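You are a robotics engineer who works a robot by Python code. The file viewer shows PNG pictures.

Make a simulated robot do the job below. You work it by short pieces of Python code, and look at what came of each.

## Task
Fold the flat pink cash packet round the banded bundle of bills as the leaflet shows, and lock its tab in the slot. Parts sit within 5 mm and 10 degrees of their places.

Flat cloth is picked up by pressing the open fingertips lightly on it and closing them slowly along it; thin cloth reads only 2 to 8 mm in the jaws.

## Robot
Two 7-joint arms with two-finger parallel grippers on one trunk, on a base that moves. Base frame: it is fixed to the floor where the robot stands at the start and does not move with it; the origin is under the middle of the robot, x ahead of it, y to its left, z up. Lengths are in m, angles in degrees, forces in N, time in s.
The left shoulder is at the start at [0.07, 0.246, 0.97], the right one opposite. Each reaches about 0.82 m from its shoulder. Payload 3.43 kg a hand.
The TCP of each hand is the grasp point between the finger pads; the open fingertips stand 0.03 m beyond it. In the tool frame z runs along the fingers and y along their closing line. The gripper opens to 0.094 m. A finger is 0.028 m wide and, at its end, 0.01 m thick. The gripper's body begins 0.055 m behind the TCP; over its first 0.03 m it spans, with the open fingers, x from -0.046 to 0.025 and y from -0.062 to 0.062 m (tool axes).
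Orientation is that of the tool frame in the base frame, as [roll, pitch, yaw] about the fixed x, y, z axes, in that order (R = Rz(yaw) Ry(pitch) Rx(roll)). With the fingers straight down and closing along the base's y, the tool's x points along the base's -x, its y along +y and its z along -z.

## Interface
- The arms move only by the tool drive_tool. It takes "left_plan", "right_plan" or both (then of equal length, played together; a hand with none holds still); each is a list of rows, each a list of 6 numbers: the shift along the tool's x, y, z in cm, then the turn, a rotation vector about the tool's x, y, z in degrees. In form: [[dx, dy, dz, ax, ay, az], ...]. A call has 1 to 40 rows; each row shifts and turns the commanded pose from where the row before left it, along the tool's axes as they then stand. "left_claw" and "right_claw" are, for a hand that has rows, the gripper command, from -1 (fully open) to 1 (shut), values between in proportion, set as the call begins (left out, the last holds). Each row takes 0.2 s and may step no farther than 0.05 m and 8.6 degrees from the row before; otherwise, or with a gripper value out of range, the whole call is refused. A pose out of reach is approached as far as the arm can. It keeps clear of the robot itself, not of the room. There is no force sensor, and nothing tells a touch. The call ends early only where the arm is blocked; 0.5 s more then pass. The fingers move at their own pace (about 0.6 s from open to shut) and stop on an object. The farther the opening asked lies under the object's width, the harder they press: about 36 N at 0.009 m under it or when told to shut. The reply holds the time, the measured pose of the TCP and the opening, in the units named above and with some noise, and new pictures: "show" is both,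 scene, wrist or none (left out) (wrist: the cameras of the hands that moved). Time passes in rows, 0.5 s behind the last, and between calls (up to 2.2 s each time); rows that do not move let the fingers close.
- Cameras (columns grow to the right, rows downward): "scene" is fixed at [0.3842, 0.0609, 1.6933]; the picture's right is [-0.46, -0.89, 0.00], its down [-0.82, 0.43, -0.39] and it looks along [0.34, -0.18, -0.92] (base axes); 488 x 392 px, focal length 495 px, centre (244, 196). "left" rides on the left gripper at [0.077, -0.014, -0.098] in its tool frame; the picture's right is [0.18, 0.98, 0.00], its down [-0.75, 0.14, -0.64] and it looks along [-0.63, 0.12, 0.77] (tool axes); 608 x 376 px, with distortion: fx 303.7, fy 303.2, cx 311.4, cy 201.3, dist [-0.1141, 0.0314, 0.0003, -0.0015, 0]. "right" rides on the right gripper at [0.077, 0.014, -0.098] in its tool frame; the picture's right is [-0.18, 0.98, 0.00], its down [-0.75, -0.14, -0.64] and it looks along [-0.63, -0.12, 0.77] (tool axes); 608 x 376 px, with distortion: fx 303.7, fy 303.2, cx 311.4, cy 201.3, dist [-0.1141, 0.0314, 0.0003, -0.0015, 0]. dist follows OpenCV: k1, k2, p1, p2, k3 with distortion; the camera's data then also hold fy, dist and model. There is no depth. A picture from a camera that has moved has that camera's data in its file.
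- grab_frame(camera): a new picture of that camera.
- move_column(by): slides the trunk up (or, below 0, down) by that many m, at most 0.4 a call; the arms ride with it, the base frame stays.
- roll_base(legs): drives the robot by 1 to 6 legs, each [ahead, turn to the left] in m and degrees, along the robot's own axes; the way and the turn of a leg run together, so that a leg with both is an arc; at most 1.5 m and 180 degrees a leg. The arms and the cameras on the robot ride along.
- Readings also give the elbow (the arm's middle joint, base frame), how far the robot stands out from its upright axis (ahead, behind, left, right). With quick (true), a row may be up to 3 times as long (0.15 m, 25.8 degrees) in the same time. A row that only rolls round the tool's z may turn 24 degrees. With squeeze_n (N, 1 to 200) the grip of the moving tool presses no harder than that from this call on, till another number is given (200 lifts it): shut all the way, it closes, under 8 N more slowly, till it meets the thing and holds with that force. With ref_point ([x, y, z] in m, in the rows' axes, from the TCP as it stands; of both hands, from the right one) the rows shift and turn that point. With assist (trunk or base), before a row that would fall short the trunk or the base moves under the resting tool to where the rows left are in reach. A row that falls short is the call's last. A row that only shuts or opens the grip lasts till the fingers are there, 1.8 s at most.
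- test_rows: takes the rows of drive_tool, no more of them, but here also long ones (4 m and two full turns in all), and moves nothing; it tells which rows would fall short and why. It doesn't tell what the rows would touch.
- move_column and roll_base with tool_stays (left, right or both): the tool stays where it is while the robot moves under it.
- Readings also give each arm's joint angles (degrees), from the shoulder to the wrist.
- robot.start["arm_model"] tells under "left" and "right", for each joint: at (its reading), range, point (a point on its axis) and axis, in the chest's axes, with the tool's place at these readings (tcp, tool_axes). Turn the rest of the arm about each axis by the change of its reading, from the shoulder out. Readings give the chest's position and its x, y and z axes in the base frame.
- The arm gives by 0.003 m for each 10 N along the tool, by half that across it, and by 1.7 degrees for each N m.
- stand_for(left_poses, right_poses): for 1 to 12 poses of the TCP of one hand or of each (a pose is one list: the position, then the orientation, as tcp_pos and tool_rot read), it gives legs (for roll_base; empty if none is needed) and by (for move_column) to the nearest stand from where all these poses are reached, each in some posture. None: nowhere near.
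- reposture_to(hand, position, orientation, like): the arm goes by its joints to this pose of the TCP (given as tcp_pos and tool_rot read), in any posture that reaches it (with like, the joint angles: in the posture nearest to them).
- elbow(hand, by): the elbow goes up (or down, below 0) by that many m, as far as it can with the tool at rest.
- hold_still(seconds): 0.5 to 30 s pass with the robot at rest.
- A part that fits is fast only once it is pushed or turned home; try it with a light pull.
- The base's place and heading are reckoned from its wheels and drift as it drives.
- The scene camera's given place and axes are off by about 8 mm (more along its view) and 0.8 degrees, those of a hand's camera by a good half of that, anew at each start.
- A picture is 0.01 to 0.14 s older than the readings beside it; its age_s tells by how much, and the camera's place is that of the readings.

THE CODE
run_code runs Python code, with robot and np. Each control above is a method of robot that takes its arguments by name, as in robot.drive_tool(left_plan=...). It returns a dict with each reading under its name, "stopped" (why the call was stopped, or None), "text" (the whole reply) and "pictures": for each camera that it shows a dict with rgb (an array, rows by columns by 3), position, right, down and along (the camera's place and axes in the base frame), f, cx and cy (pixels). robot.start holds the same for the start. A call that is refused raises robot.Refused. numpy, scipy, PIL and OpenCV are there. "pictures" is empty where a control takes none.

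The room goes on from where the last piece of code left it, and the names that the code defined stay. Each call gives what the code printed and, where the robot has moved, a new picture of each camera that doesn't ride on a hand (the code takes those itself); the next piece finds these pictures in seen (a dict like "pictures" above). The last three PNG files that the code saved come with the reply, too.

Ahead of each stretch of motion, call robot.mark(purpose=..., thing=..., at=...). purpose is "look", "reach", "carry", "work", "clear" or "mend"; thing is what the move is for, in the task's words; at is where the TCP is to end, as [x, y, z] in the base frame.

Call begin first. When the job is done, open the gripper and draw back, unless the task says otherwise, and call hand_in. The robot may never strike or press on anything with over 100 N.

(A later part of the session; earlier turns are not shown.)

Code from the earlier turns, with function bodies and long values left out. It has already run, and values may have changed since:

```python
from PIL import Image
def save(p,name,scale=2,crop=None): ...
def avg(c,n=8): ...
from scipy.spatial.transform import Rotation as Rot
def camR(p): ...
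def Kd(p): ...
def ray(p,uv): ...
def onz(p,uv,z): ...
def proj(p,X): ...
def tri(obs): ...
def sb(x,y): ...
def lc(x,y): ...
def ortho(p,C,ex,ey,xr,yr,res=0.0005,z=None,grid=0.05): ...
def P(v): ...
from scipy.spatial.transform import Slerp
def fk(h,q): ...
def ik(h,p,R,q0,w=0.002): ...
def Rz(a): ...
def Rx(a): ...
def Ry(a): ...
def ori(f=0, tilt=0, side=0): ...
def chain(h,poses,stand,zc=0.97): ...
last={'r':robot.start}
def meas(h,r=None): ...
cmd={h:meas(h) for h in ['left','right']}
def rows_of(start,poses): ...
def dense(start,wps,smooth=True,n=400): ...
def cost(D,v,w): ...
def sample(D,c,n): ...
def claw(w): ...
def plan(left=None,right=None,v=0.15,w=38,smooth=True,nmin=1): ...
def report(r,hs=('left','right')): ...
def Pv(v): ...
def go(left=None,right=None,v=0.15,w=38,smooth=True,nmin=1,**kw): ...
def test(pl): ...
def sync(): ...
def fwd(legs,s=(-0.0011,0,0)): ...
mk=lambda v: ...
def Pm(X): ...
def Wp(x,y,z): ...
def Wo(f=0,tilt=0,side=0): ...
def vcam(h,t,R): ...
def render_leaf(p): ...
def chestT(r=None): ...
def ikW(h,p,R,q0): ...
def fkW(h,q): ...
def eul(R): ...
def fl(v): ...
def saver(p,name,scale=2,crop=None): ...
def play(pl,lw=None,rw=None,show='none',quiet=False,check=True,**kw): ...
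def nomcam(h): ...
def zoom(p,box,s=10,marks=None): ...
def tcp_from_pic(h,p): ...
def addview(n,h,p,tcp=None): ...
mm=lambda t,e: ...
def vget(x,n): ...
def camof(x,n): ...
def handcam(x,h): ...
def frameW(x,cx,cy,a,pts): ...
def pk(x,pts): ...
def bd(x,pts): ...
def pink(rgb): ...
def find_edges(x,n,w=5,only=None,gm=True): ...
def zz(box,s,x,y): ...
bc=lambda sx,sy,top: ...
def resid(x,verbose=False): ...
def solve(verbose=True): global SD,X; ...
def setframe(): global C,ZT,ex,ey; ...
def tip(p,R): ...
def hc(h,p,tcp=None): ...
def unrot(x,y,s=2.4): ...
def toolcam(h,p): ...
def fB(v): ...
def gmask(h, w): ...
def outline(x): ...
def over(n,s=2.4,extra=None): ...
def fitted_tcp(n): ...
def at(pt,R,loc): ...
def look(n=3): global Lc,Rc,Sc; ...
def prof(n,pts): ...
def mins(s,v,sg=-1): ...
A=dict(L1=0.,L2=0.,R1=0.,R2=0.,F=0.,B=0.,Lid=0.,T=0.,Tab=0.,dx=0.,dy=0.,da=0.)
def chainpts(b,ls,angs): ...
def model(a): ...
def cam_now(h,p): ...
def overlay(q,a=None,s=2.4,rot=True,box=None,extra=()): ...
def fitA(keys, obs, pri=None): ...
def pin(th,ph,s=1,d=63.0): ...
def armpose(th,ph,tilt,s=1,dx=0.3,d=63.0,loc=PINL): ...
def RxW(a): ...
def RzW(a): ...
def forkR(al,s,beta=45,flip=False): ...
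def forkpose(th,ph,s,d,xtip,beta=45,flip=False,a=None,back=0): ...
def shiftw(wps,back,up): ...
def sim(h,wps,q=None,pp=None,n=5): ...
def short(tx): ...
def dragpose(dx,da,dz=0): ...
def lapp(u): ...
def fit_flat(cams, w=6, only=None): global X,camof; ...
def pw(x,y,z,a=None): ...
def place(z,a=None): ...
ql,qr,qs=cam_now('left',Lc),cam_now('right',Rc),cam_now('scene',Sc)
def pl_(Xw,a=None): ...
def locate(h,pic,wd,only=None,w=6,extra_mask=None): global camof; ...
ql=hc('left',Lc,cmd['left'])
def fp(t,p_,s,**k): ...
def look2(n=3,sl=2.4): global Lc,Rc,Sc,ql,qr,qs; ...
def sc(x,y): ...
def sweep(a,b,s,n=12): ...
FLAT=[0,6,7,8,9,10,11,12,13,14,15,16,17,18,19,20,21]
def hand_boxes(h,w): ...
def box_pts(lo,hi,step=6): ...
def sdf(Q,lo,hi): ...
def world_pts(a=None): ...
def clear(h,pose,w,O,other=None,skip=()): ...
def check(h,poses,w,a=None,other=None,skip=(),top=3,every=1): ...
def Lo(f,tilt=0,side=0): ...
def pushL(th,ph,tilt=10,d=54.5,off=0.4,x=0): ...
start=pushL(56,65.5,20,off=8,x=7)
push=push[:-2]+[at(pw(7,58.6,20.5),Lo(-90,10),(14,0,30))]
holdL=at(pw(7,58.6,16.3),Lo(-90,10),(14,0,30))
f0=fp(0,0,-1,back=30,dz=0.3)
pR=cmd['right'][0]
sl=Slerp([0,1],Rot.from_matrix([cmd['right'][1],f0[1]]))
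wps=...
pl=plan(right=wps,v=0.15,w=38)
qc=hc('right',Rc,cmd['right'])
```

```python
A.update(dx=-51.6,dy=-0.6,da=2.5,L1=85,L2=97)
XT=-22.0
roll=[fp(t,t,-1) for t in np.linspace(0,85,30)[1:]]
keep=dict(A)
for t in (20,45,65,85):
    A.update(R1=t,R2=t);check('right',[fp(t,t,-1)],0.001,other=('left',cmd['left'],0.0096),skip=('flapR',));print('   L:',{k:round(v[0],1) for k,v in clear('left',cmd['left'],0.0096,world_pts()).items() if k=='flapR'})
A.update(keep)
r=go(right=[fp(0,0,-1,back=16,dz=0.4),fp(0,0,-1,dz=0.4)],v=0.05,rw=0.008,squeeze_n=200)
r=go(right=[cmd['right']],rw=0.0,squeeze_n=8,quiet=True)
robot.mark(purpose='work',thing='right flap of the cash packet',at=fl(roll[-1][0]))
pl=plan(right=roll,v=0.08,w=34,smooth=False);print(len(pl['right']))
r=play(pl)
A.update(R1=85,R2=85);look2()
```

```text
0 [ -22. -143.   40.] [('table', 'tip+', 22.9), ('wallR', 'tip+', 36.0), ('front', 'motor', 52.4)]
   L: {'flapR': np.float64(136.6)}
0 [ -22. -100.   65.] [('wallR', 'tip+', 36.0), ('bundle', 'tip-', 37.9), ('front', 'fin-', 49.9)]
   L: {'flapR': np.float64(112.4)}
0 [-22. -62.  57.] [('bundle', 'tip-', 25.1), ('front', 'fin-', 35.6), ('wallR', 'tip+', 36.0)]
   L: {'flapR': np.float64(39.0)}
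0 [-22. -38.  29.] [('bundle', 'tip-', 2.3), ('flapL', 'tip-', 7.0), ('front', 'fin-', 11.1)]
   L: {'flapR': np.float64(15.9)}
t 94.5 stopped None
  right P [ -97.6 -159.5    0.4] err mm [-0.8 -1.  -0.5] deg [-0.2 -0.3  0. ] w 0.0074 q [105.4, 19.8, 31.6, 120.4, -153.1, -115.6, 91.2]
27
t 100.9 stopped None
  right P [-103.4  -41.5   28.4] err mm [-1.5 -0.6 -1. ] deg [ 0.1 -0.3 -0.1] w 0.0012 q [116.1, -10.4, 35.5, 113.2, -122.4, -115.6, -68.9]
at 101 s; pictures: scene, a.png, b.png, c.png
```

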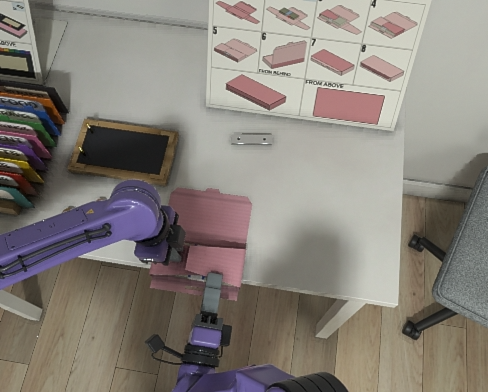

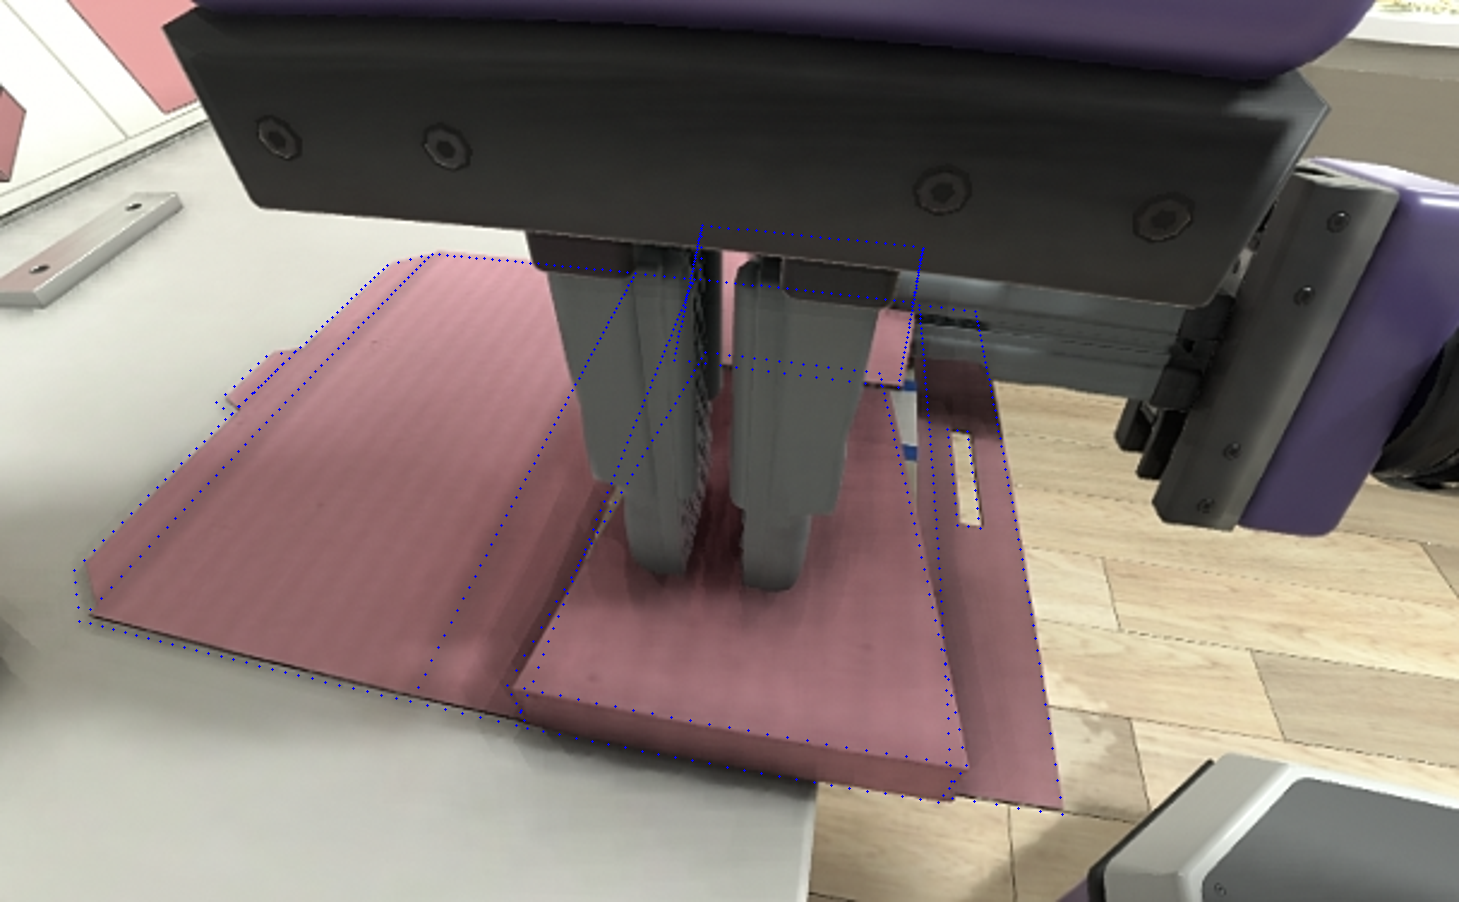

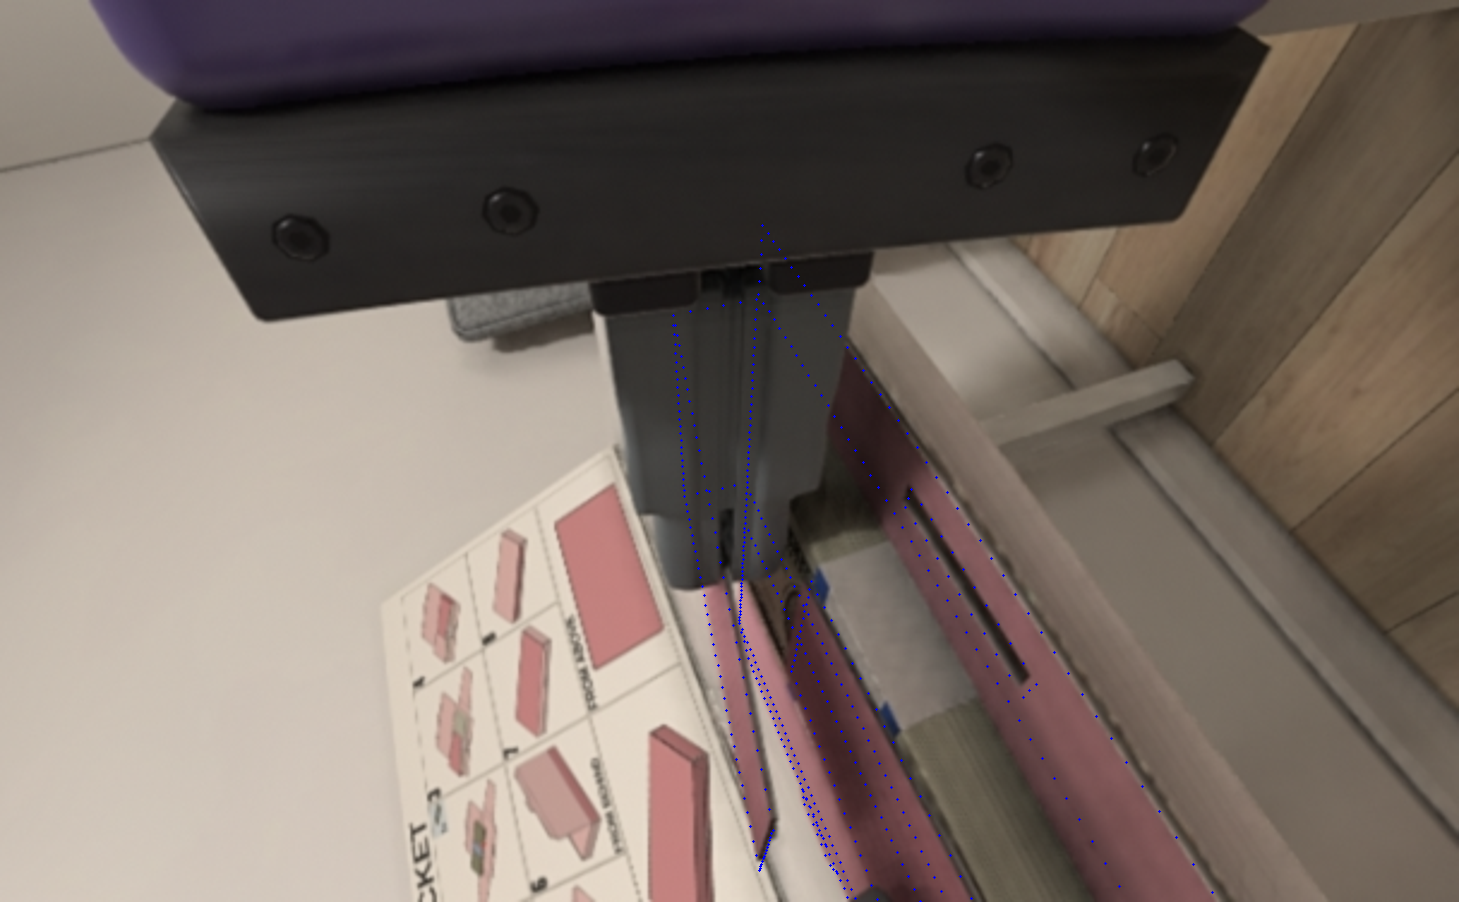

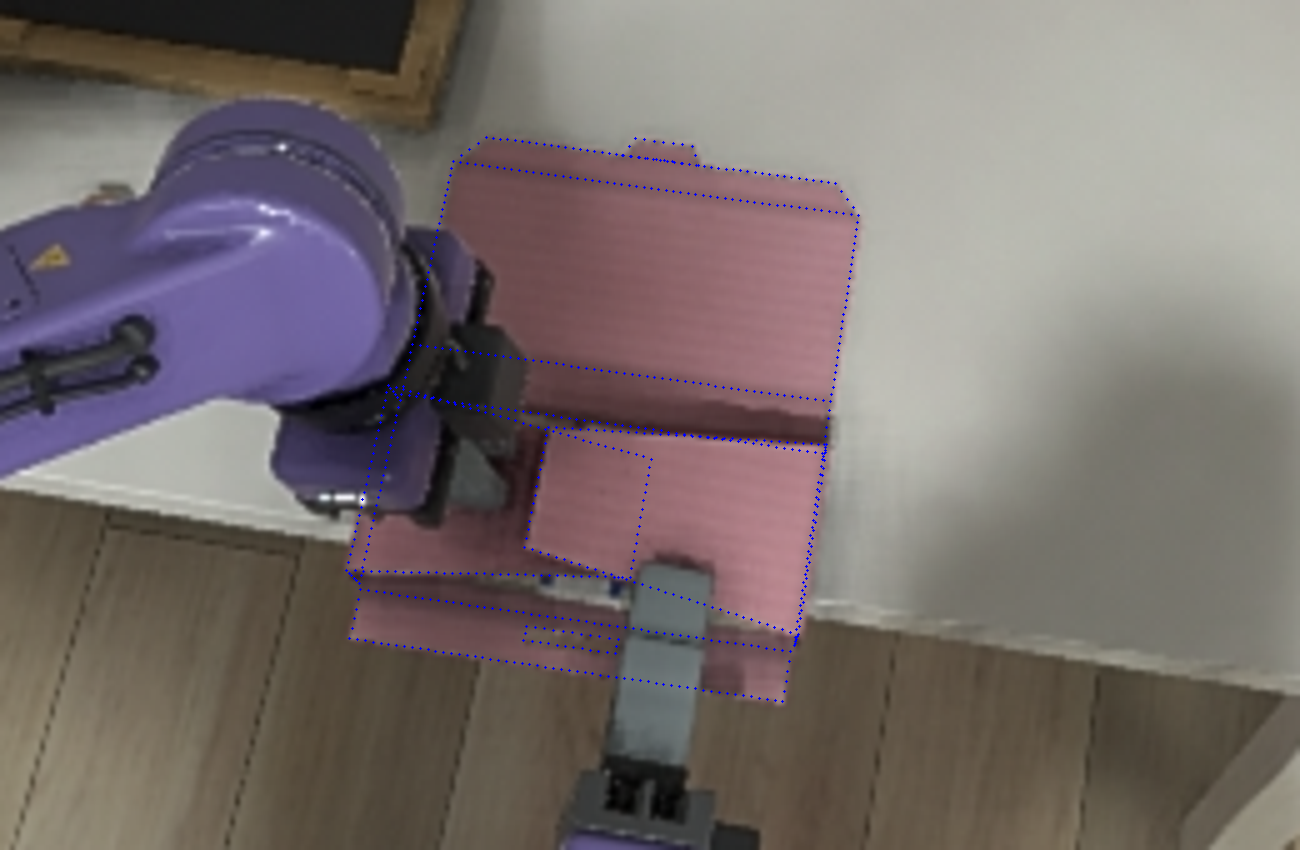

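```python
A.update(zip(['dx','dy','da'],map(float,fit_flat([('scene',qs,0)],only=[0,6,7,8,9,10,11,12,13,14,15,20,21]))))
def Ledge(x,y,z,tilt=10): return at(pw(x,y,z),Lo(-90,tilt),(14,0,30))
wps=[Ledge(7,58.6,36),Ledge(7,46,45),Ledge(7,22,45),Ledge(7,10,37.3)]
pl=plan(left=wps,v=0.08)
check('left',pl['left'],0.0096,other=('right',cmd['right'],0.001),skip=('flapL',),top=2)
robot.mark(purpose='work',thing='right flap of the cash packet',at=fl(Ledge(7,10,15.8)[0]))
r=play(pl)
r=go(right=[fp(85,85,-1,back=1,dz=1),fp(85,85,-1,back=42,dz=1)],v=0.06,rw=0.0035,smooth=False)
A.update(L1=80,L2=88);look2()
```

```text
[('scene', 108)] [-51.95  -1.13   2.3 ] med 0.1
0 [ 8. 46. 26.] [('bundle', 'tip-', 9.0), ('flapR', 'tip+', 15.1)]
1 [ 7. 44. 41.] [('flapR', 'tip-', 12.3), ('bundle', 'tip-', 23.6)]
2 [ 7. 31. 47.] [('flapR', 'tip-', 10.2), ('bundle', 'tip-', 30.2)]
3 [ 7. 16. 47.] [('flapR', 'tip-', 7.6), ('bundle', 'tip+', 30.2)]
4 [ 7.  2. 45.] [('flapR', 'tip-', 3.4), ('other', 'tip-', 20.2)]
5 [ 7. -4. 40.] [('flapR', 'tip-', -0.1), ('other', 'tip-', 16.2)]
t 102.5 stopped None
  left P [-45.   -1.1  70.6] err mm [ 0.1 -1.7  1.4] deg [ 0.2 -0.1 -0.1] w 0.0096 q [110.8, 18.8, 65.9, 75.9, -36.1, -84.6, -12.4]
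t 104.1 stopped None
  right P [-143.4  -43.6   30.4] err mm [ 1.  -0.7  0. ] deg [-0.1 -0.6  0.1] w 0.0035 q [115.3, -10.1, 37.9, 119.2, -115.3, -127.1, -62.7]
at 104 s; pictures: scene, a.png, b.png, c.png
```

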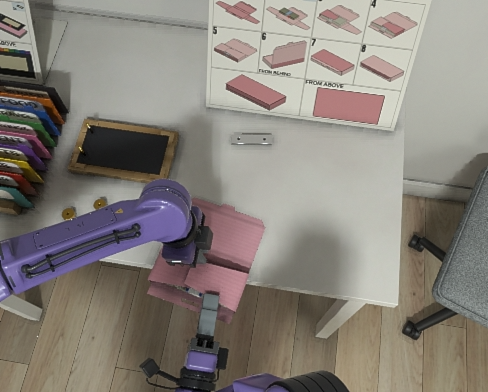

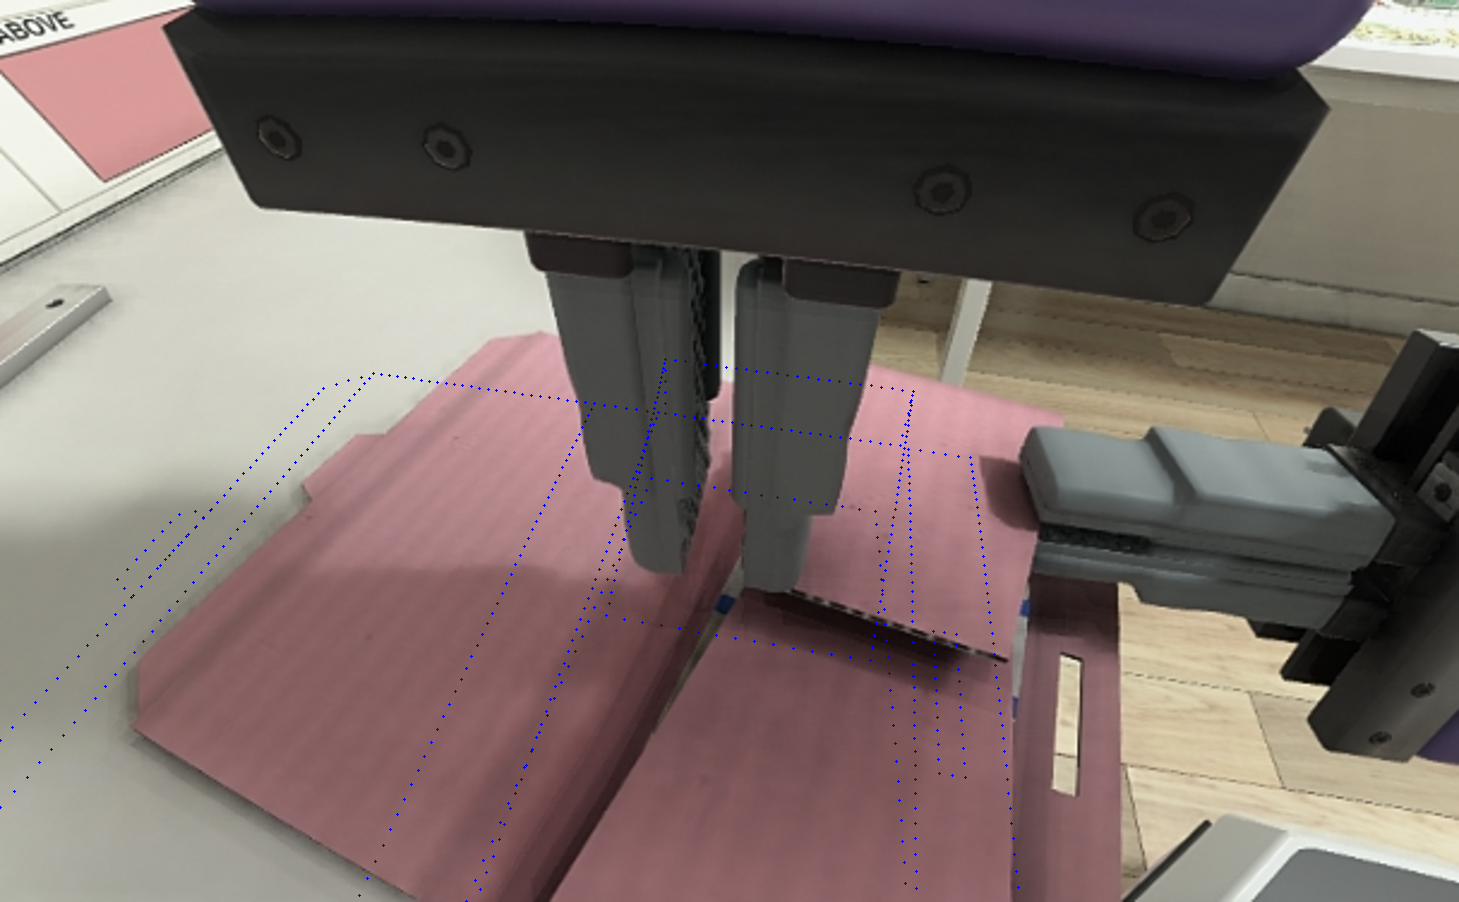

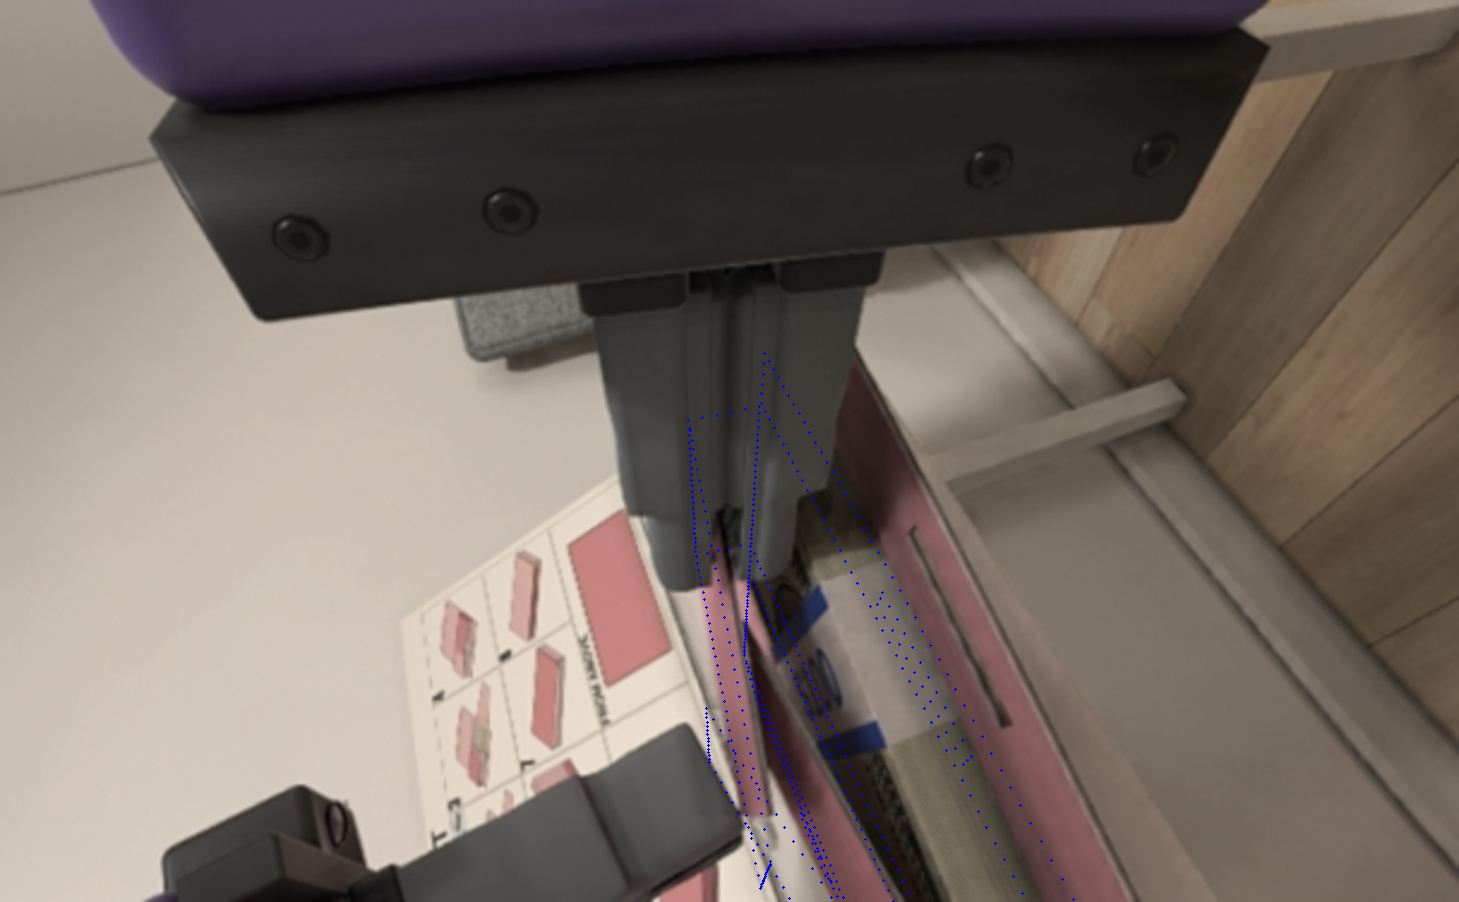

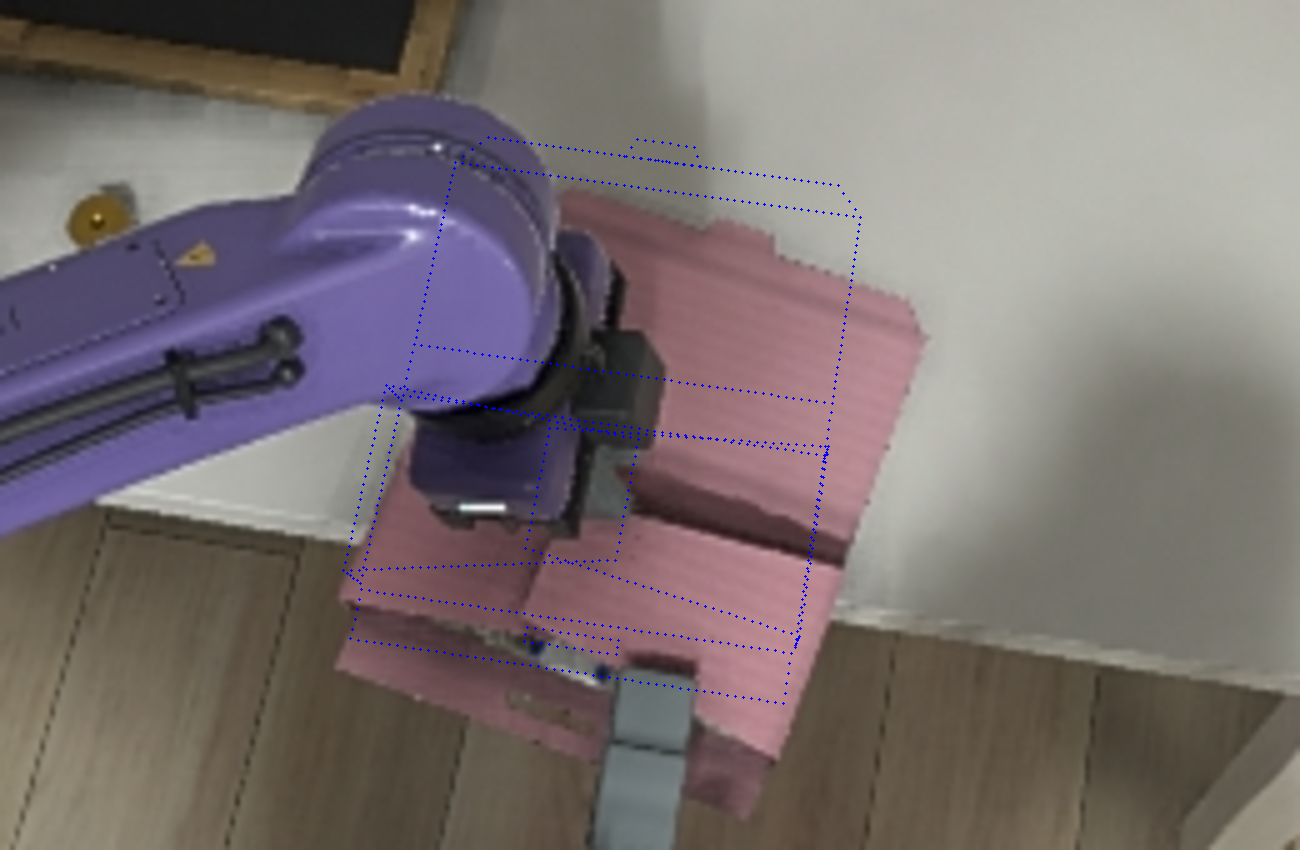

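```python
import inspect
print(A)
look2()
```

```text
{'L1': 80, 'L2': 88, 'R1': 85, 'R2': 85, 'F': 0.0, 'B': 0.0, 'Lid': 0.0, 'T': 0.0, 'Tab': 0.0, 'dx': -51.945843585573094, 'dy': -1.1272589640019754, 'da': 2.303739061438667}
at 104 s; pictures: a.png, b.png, c.png
```

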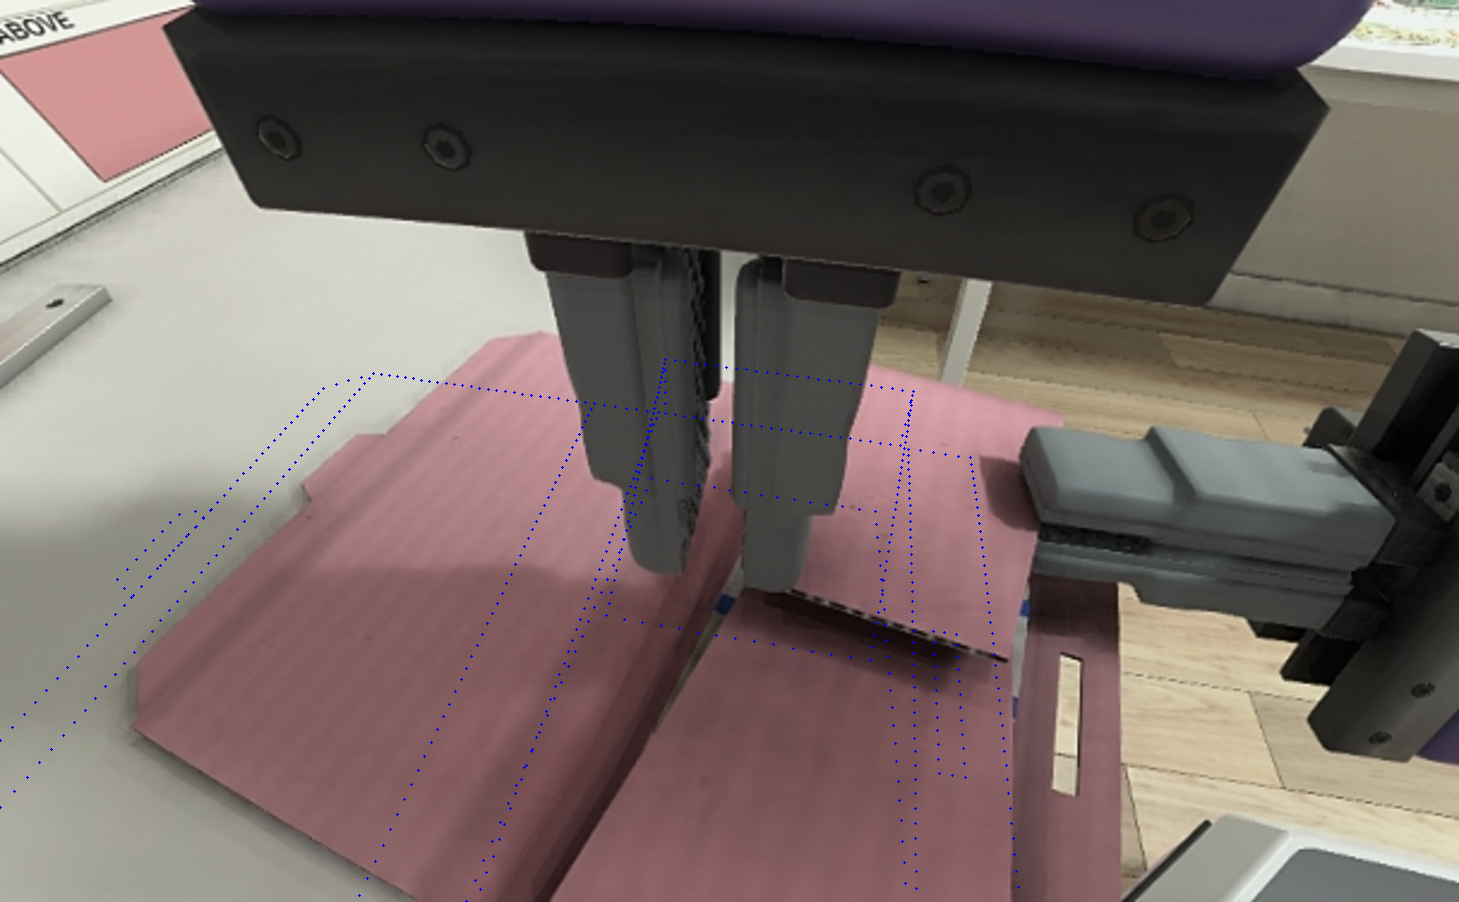

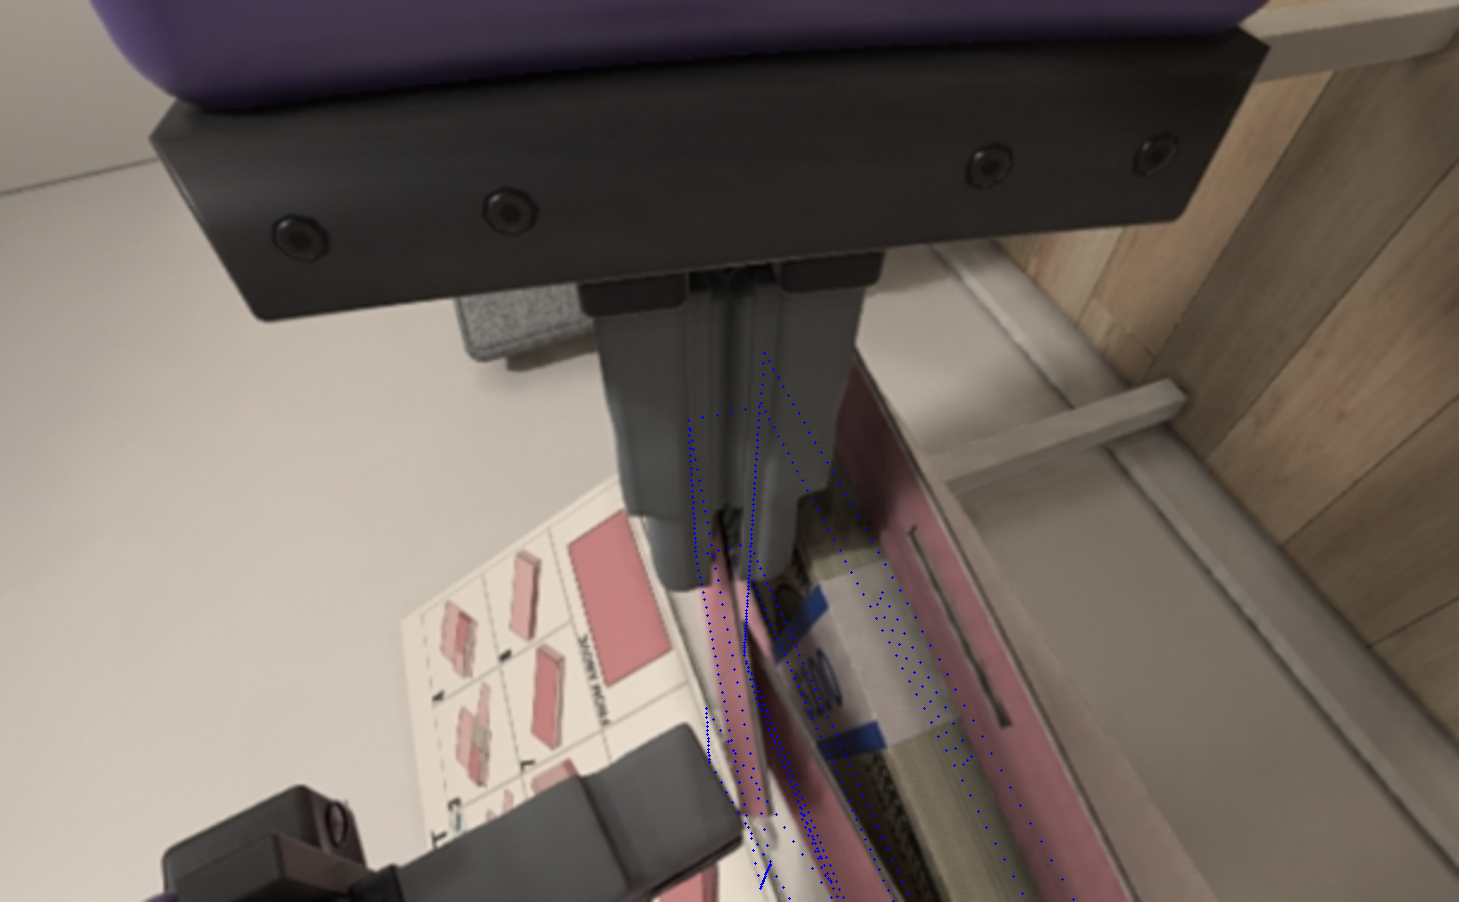

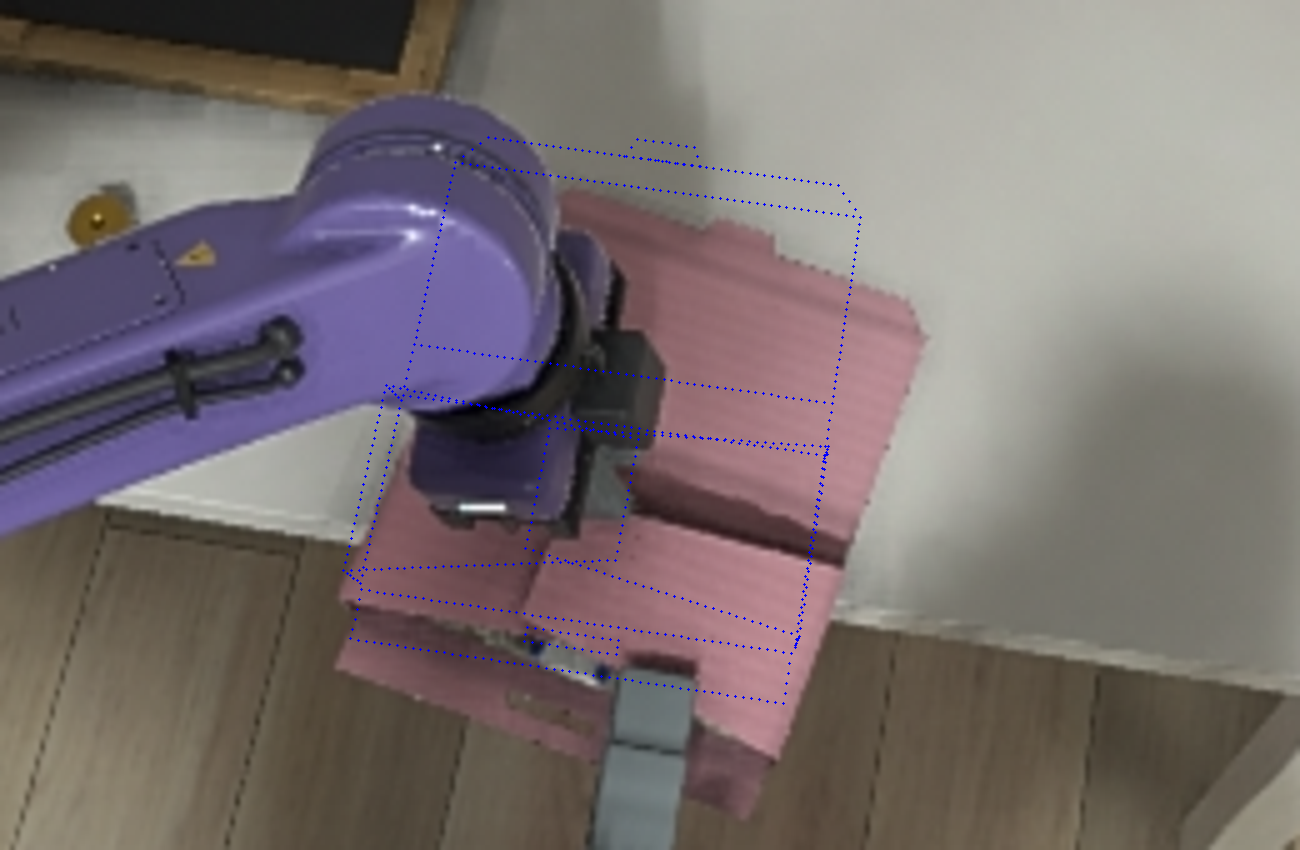

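```python
A_old=dict(A)
obs=[(qs,'F3l',sc(335,665)),(qs,'F3r',sc(748,818)),(qs,'B2r',sc(924,335)),(qs,'B3r',sc(905,298)),
     (ql,'B2l',unrot(137,727)),(ql,'B3l',unrot(140,665)),(ql,'T1l',unrot(303,490)),(ql,'T1r',unrot(357,434)),(ql,'B3r',unrot(490,338)),(ql,'B2r',unrot(540,331))]
fitA(['dx','dy','da'],obs)
print(fit_flat([('scene',qs,0)],only=[0,6,7,8,9,10,11,12,13,14,15,20,21]))
obs2=[(ql,'R2f',unrot(1007,660)),(ql,'R1f',unrot(1062,415)),(qs,'R1f',sc(778,757)),(qs,'R1b',sc(843,567)),(qs,'L1f',sc(341,602))]
fitA(['R1','R2','L1'],obs2)
Image.fromarray(overlay(ql)).save('a.png');Image.fromarray(overlay(qr)).save('b.png');Image.fromarray(overlay(qs,s=5,rot=False,box=(80,160,340,330))).save('c.png')
for h in ('left','right'):
    p,R=cmd[h];print(h,pl_(p+R[:,2]*0.03).round(1),pl_(p).round(1), (RzW(-A['da'])@R).round(2))
print(last['r']['text'][:1500])
```

```text
{'dx': (-80.0, 0.3), 'dy': (-11.7, 0.6), 'da': (-9.2, 0.2)} [ 1.5  0.1  1.3  0.1  1.7  0.9  2.3  0.8  1.4 -0.6  0.1 -0.1  0.3  1.5 -0.5 -1.3 -1.3 -1.4  0.2 -1. ]
[('scene', 92)] [-80.65  -9.69  -9.09] med 0.18
[-80.6502  -9.6914  -9.0917]
{'R1': (88.8, 2.2), 'R2': (80.8, 2.7), 'L1': (73.5, 6.8)} [-0.7 -0.3 -1.7  0.3 -0.1 -0.4  0.6  0.1  0.4 -1.2]
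left [33.7 12.6 39.7] [32.6 17.7 69.3] [[ 0.45  0.89 -0.08]
 [ 0.88 -0.45 -0.15]
 [-0.17  0.   -0.98]]
right [-29.1 -35.1  30.4] [-58.5 -41.1  30.4] [[ 0.45 -0.08  0.89]
 [ 0.88 -0.15 -0.45]
 [ 0.17  0.98  0.  ]]
time: 104.1
left_tcp_pos: [0.6585, 0.0286, 0.821]
left_tool_rot: [-179.9, 9.9, 53.8]
left_width: 0.01
left_joint angles: [110.0, 19.2, 67.3, 76.1, -36.6, -85.5, -11.5]
left_elbow: [0.6595, 0.3863, 1.0558]
right_tcp_pos: [0.5562, 0.0572, 0.7804]
right_tool_rot: [89.4, -9.9, 54.0]
right_width: 0.0035
right_joint angles: [115.3, -10.1, 37.9, 119.2, -115.3, -127.1, -62.7]
right_elbow: [0.3366, 0.0136, 1.0712]
right joints allow a turn about the tool's z of: [280.0, -40.0]
trunk travel left (down, up): [-0.549, 0.291]
robot x, y, heading: [0.1969, 0.3664, -40.3]
stands out: [0.624, 0.272, 0.393, 0.309]
chest position: [0.1965, 0.3668, 0.9682]
chest axes: [[0.7635, -0.6458, 0.0002], [0.6458, 0.7635, -0.0002], [0.0, 0.0002, 1.0]]
at 104 s; pictures: a.png, b.png, c.png
```

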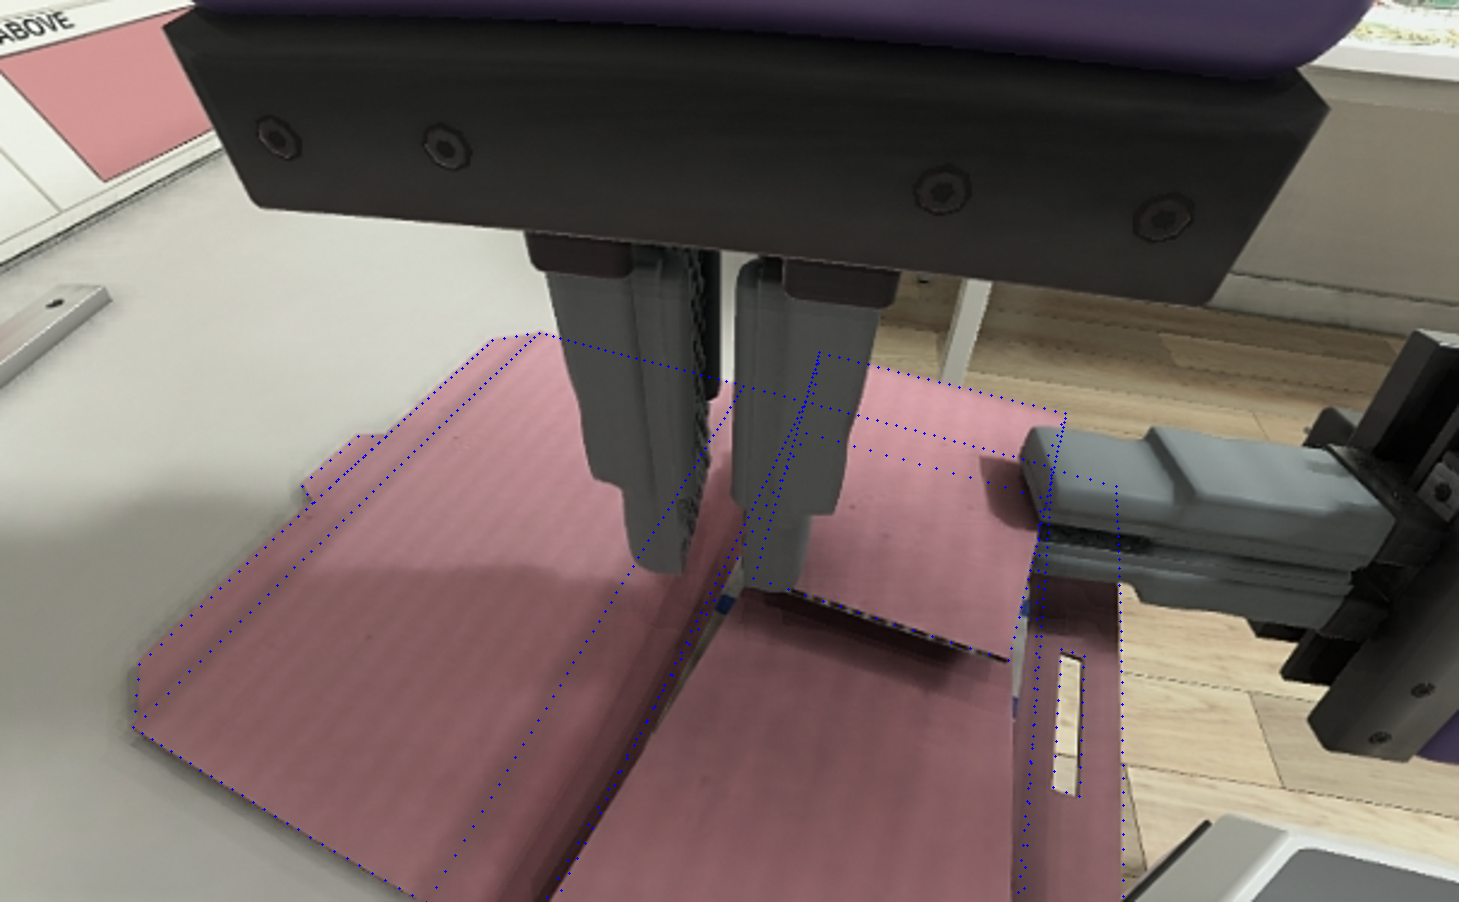

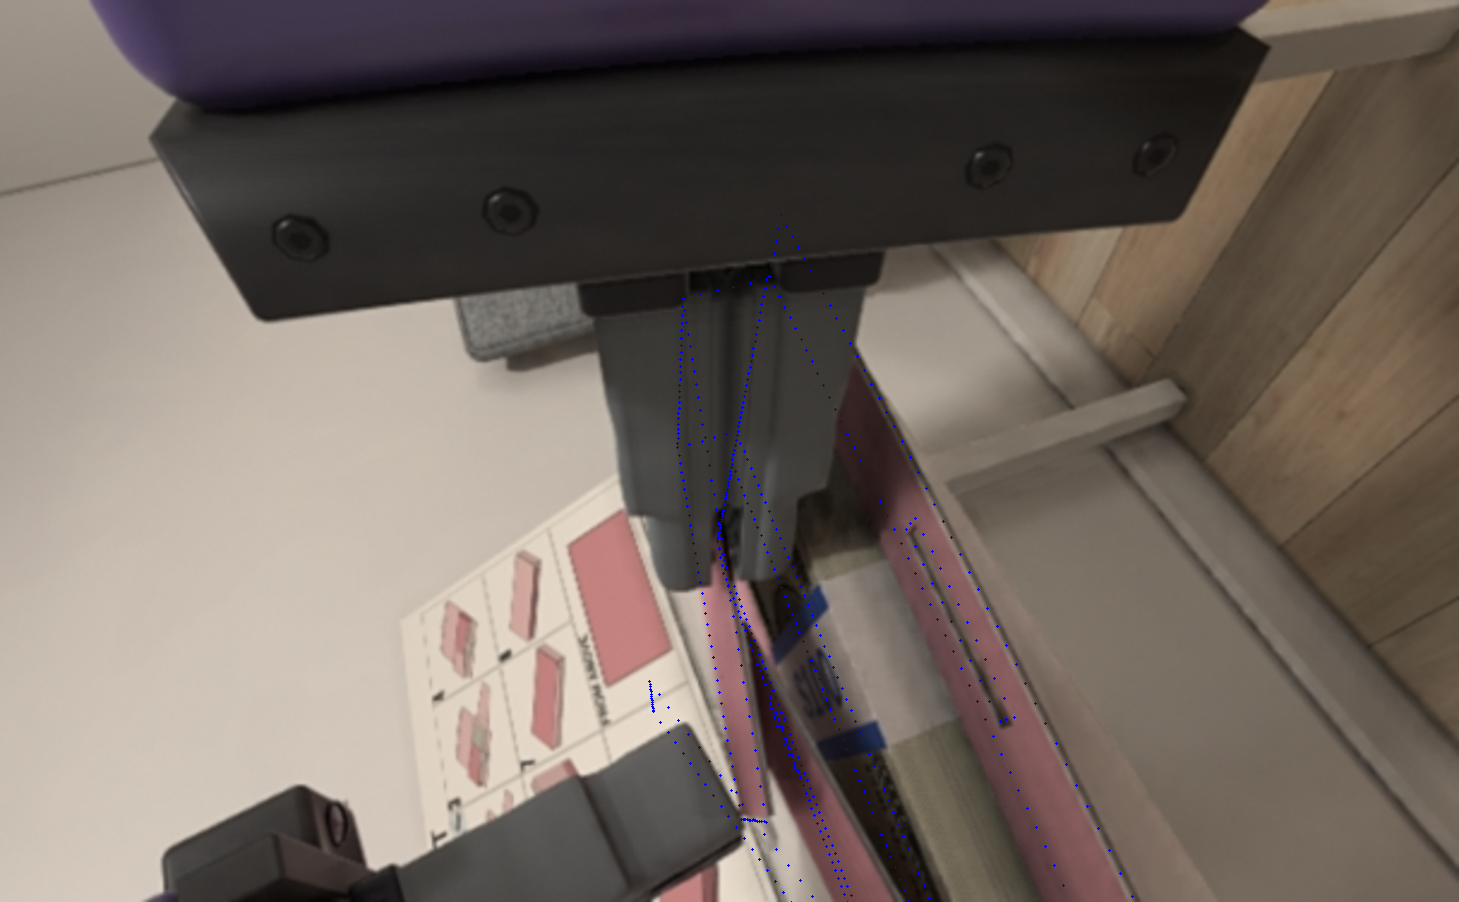

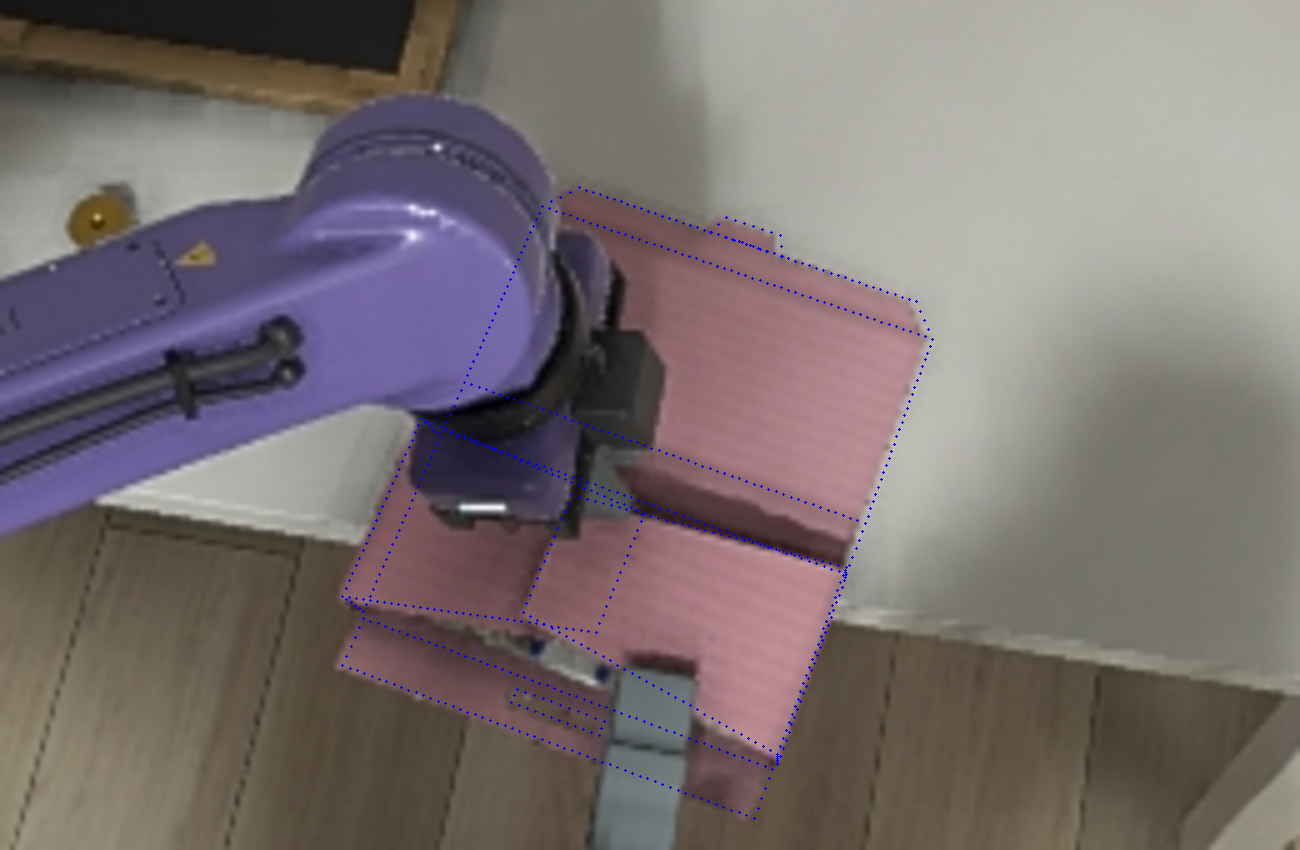

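```python
A.update(dx=-80.3,dy=-10.5,da=-9.15)
def carry(pose,a0,a1):
    p,R=pose;return pw(*pl_(p,a0),a=a1),RzW(a1['da']-a0['da'])@R
A1=dict(A,dx=-64,dy=-7,da=-4)
L1_=carry(cmd['left'],A,A1);R1_=carry(cmd['right'],A,A1)
print(P(L1_[0])*1000,P(cmd['left'][0])*1000,P(R1_[0])*1000,P(cmd['right'][0])*1000)
robot.mark(purpose='mend',thing='cash packet',at=list(map(float,R1_[0])))
go(left=[L1_],right=[R1_],v=0.03,nmin=5)
A_b=dict(A);A.update(A1)
look2()
```

```text
[-29.8453   7.1983 819.2481] [-45.0087   0.5751 819.2481] [-124.874   -45.0217  780.378 ] [-144.3412  -42.9039  780.378 ]
t 105.6 stopped None
  left P [-30.1   7.4  70.7] err mm [-0.3  0.2  1.5] deg [-0.1 -0.  -0.4] w 0.0099 q [109.7, 18.5, 66.2, 72.7, -36.3, -85.0, -9.8]
  right P [-127.1  -46.7   29.3] err mm [-2.3 -1.7 -1.1] deg [-0.1 -0.4 -0. ] w 0.0033 q [117.9, -9.7, 34.0, 119.3, -125.9, -117.9, -65.3]
at 106 s; pictures: scene, a.png, b.png, c.png
```

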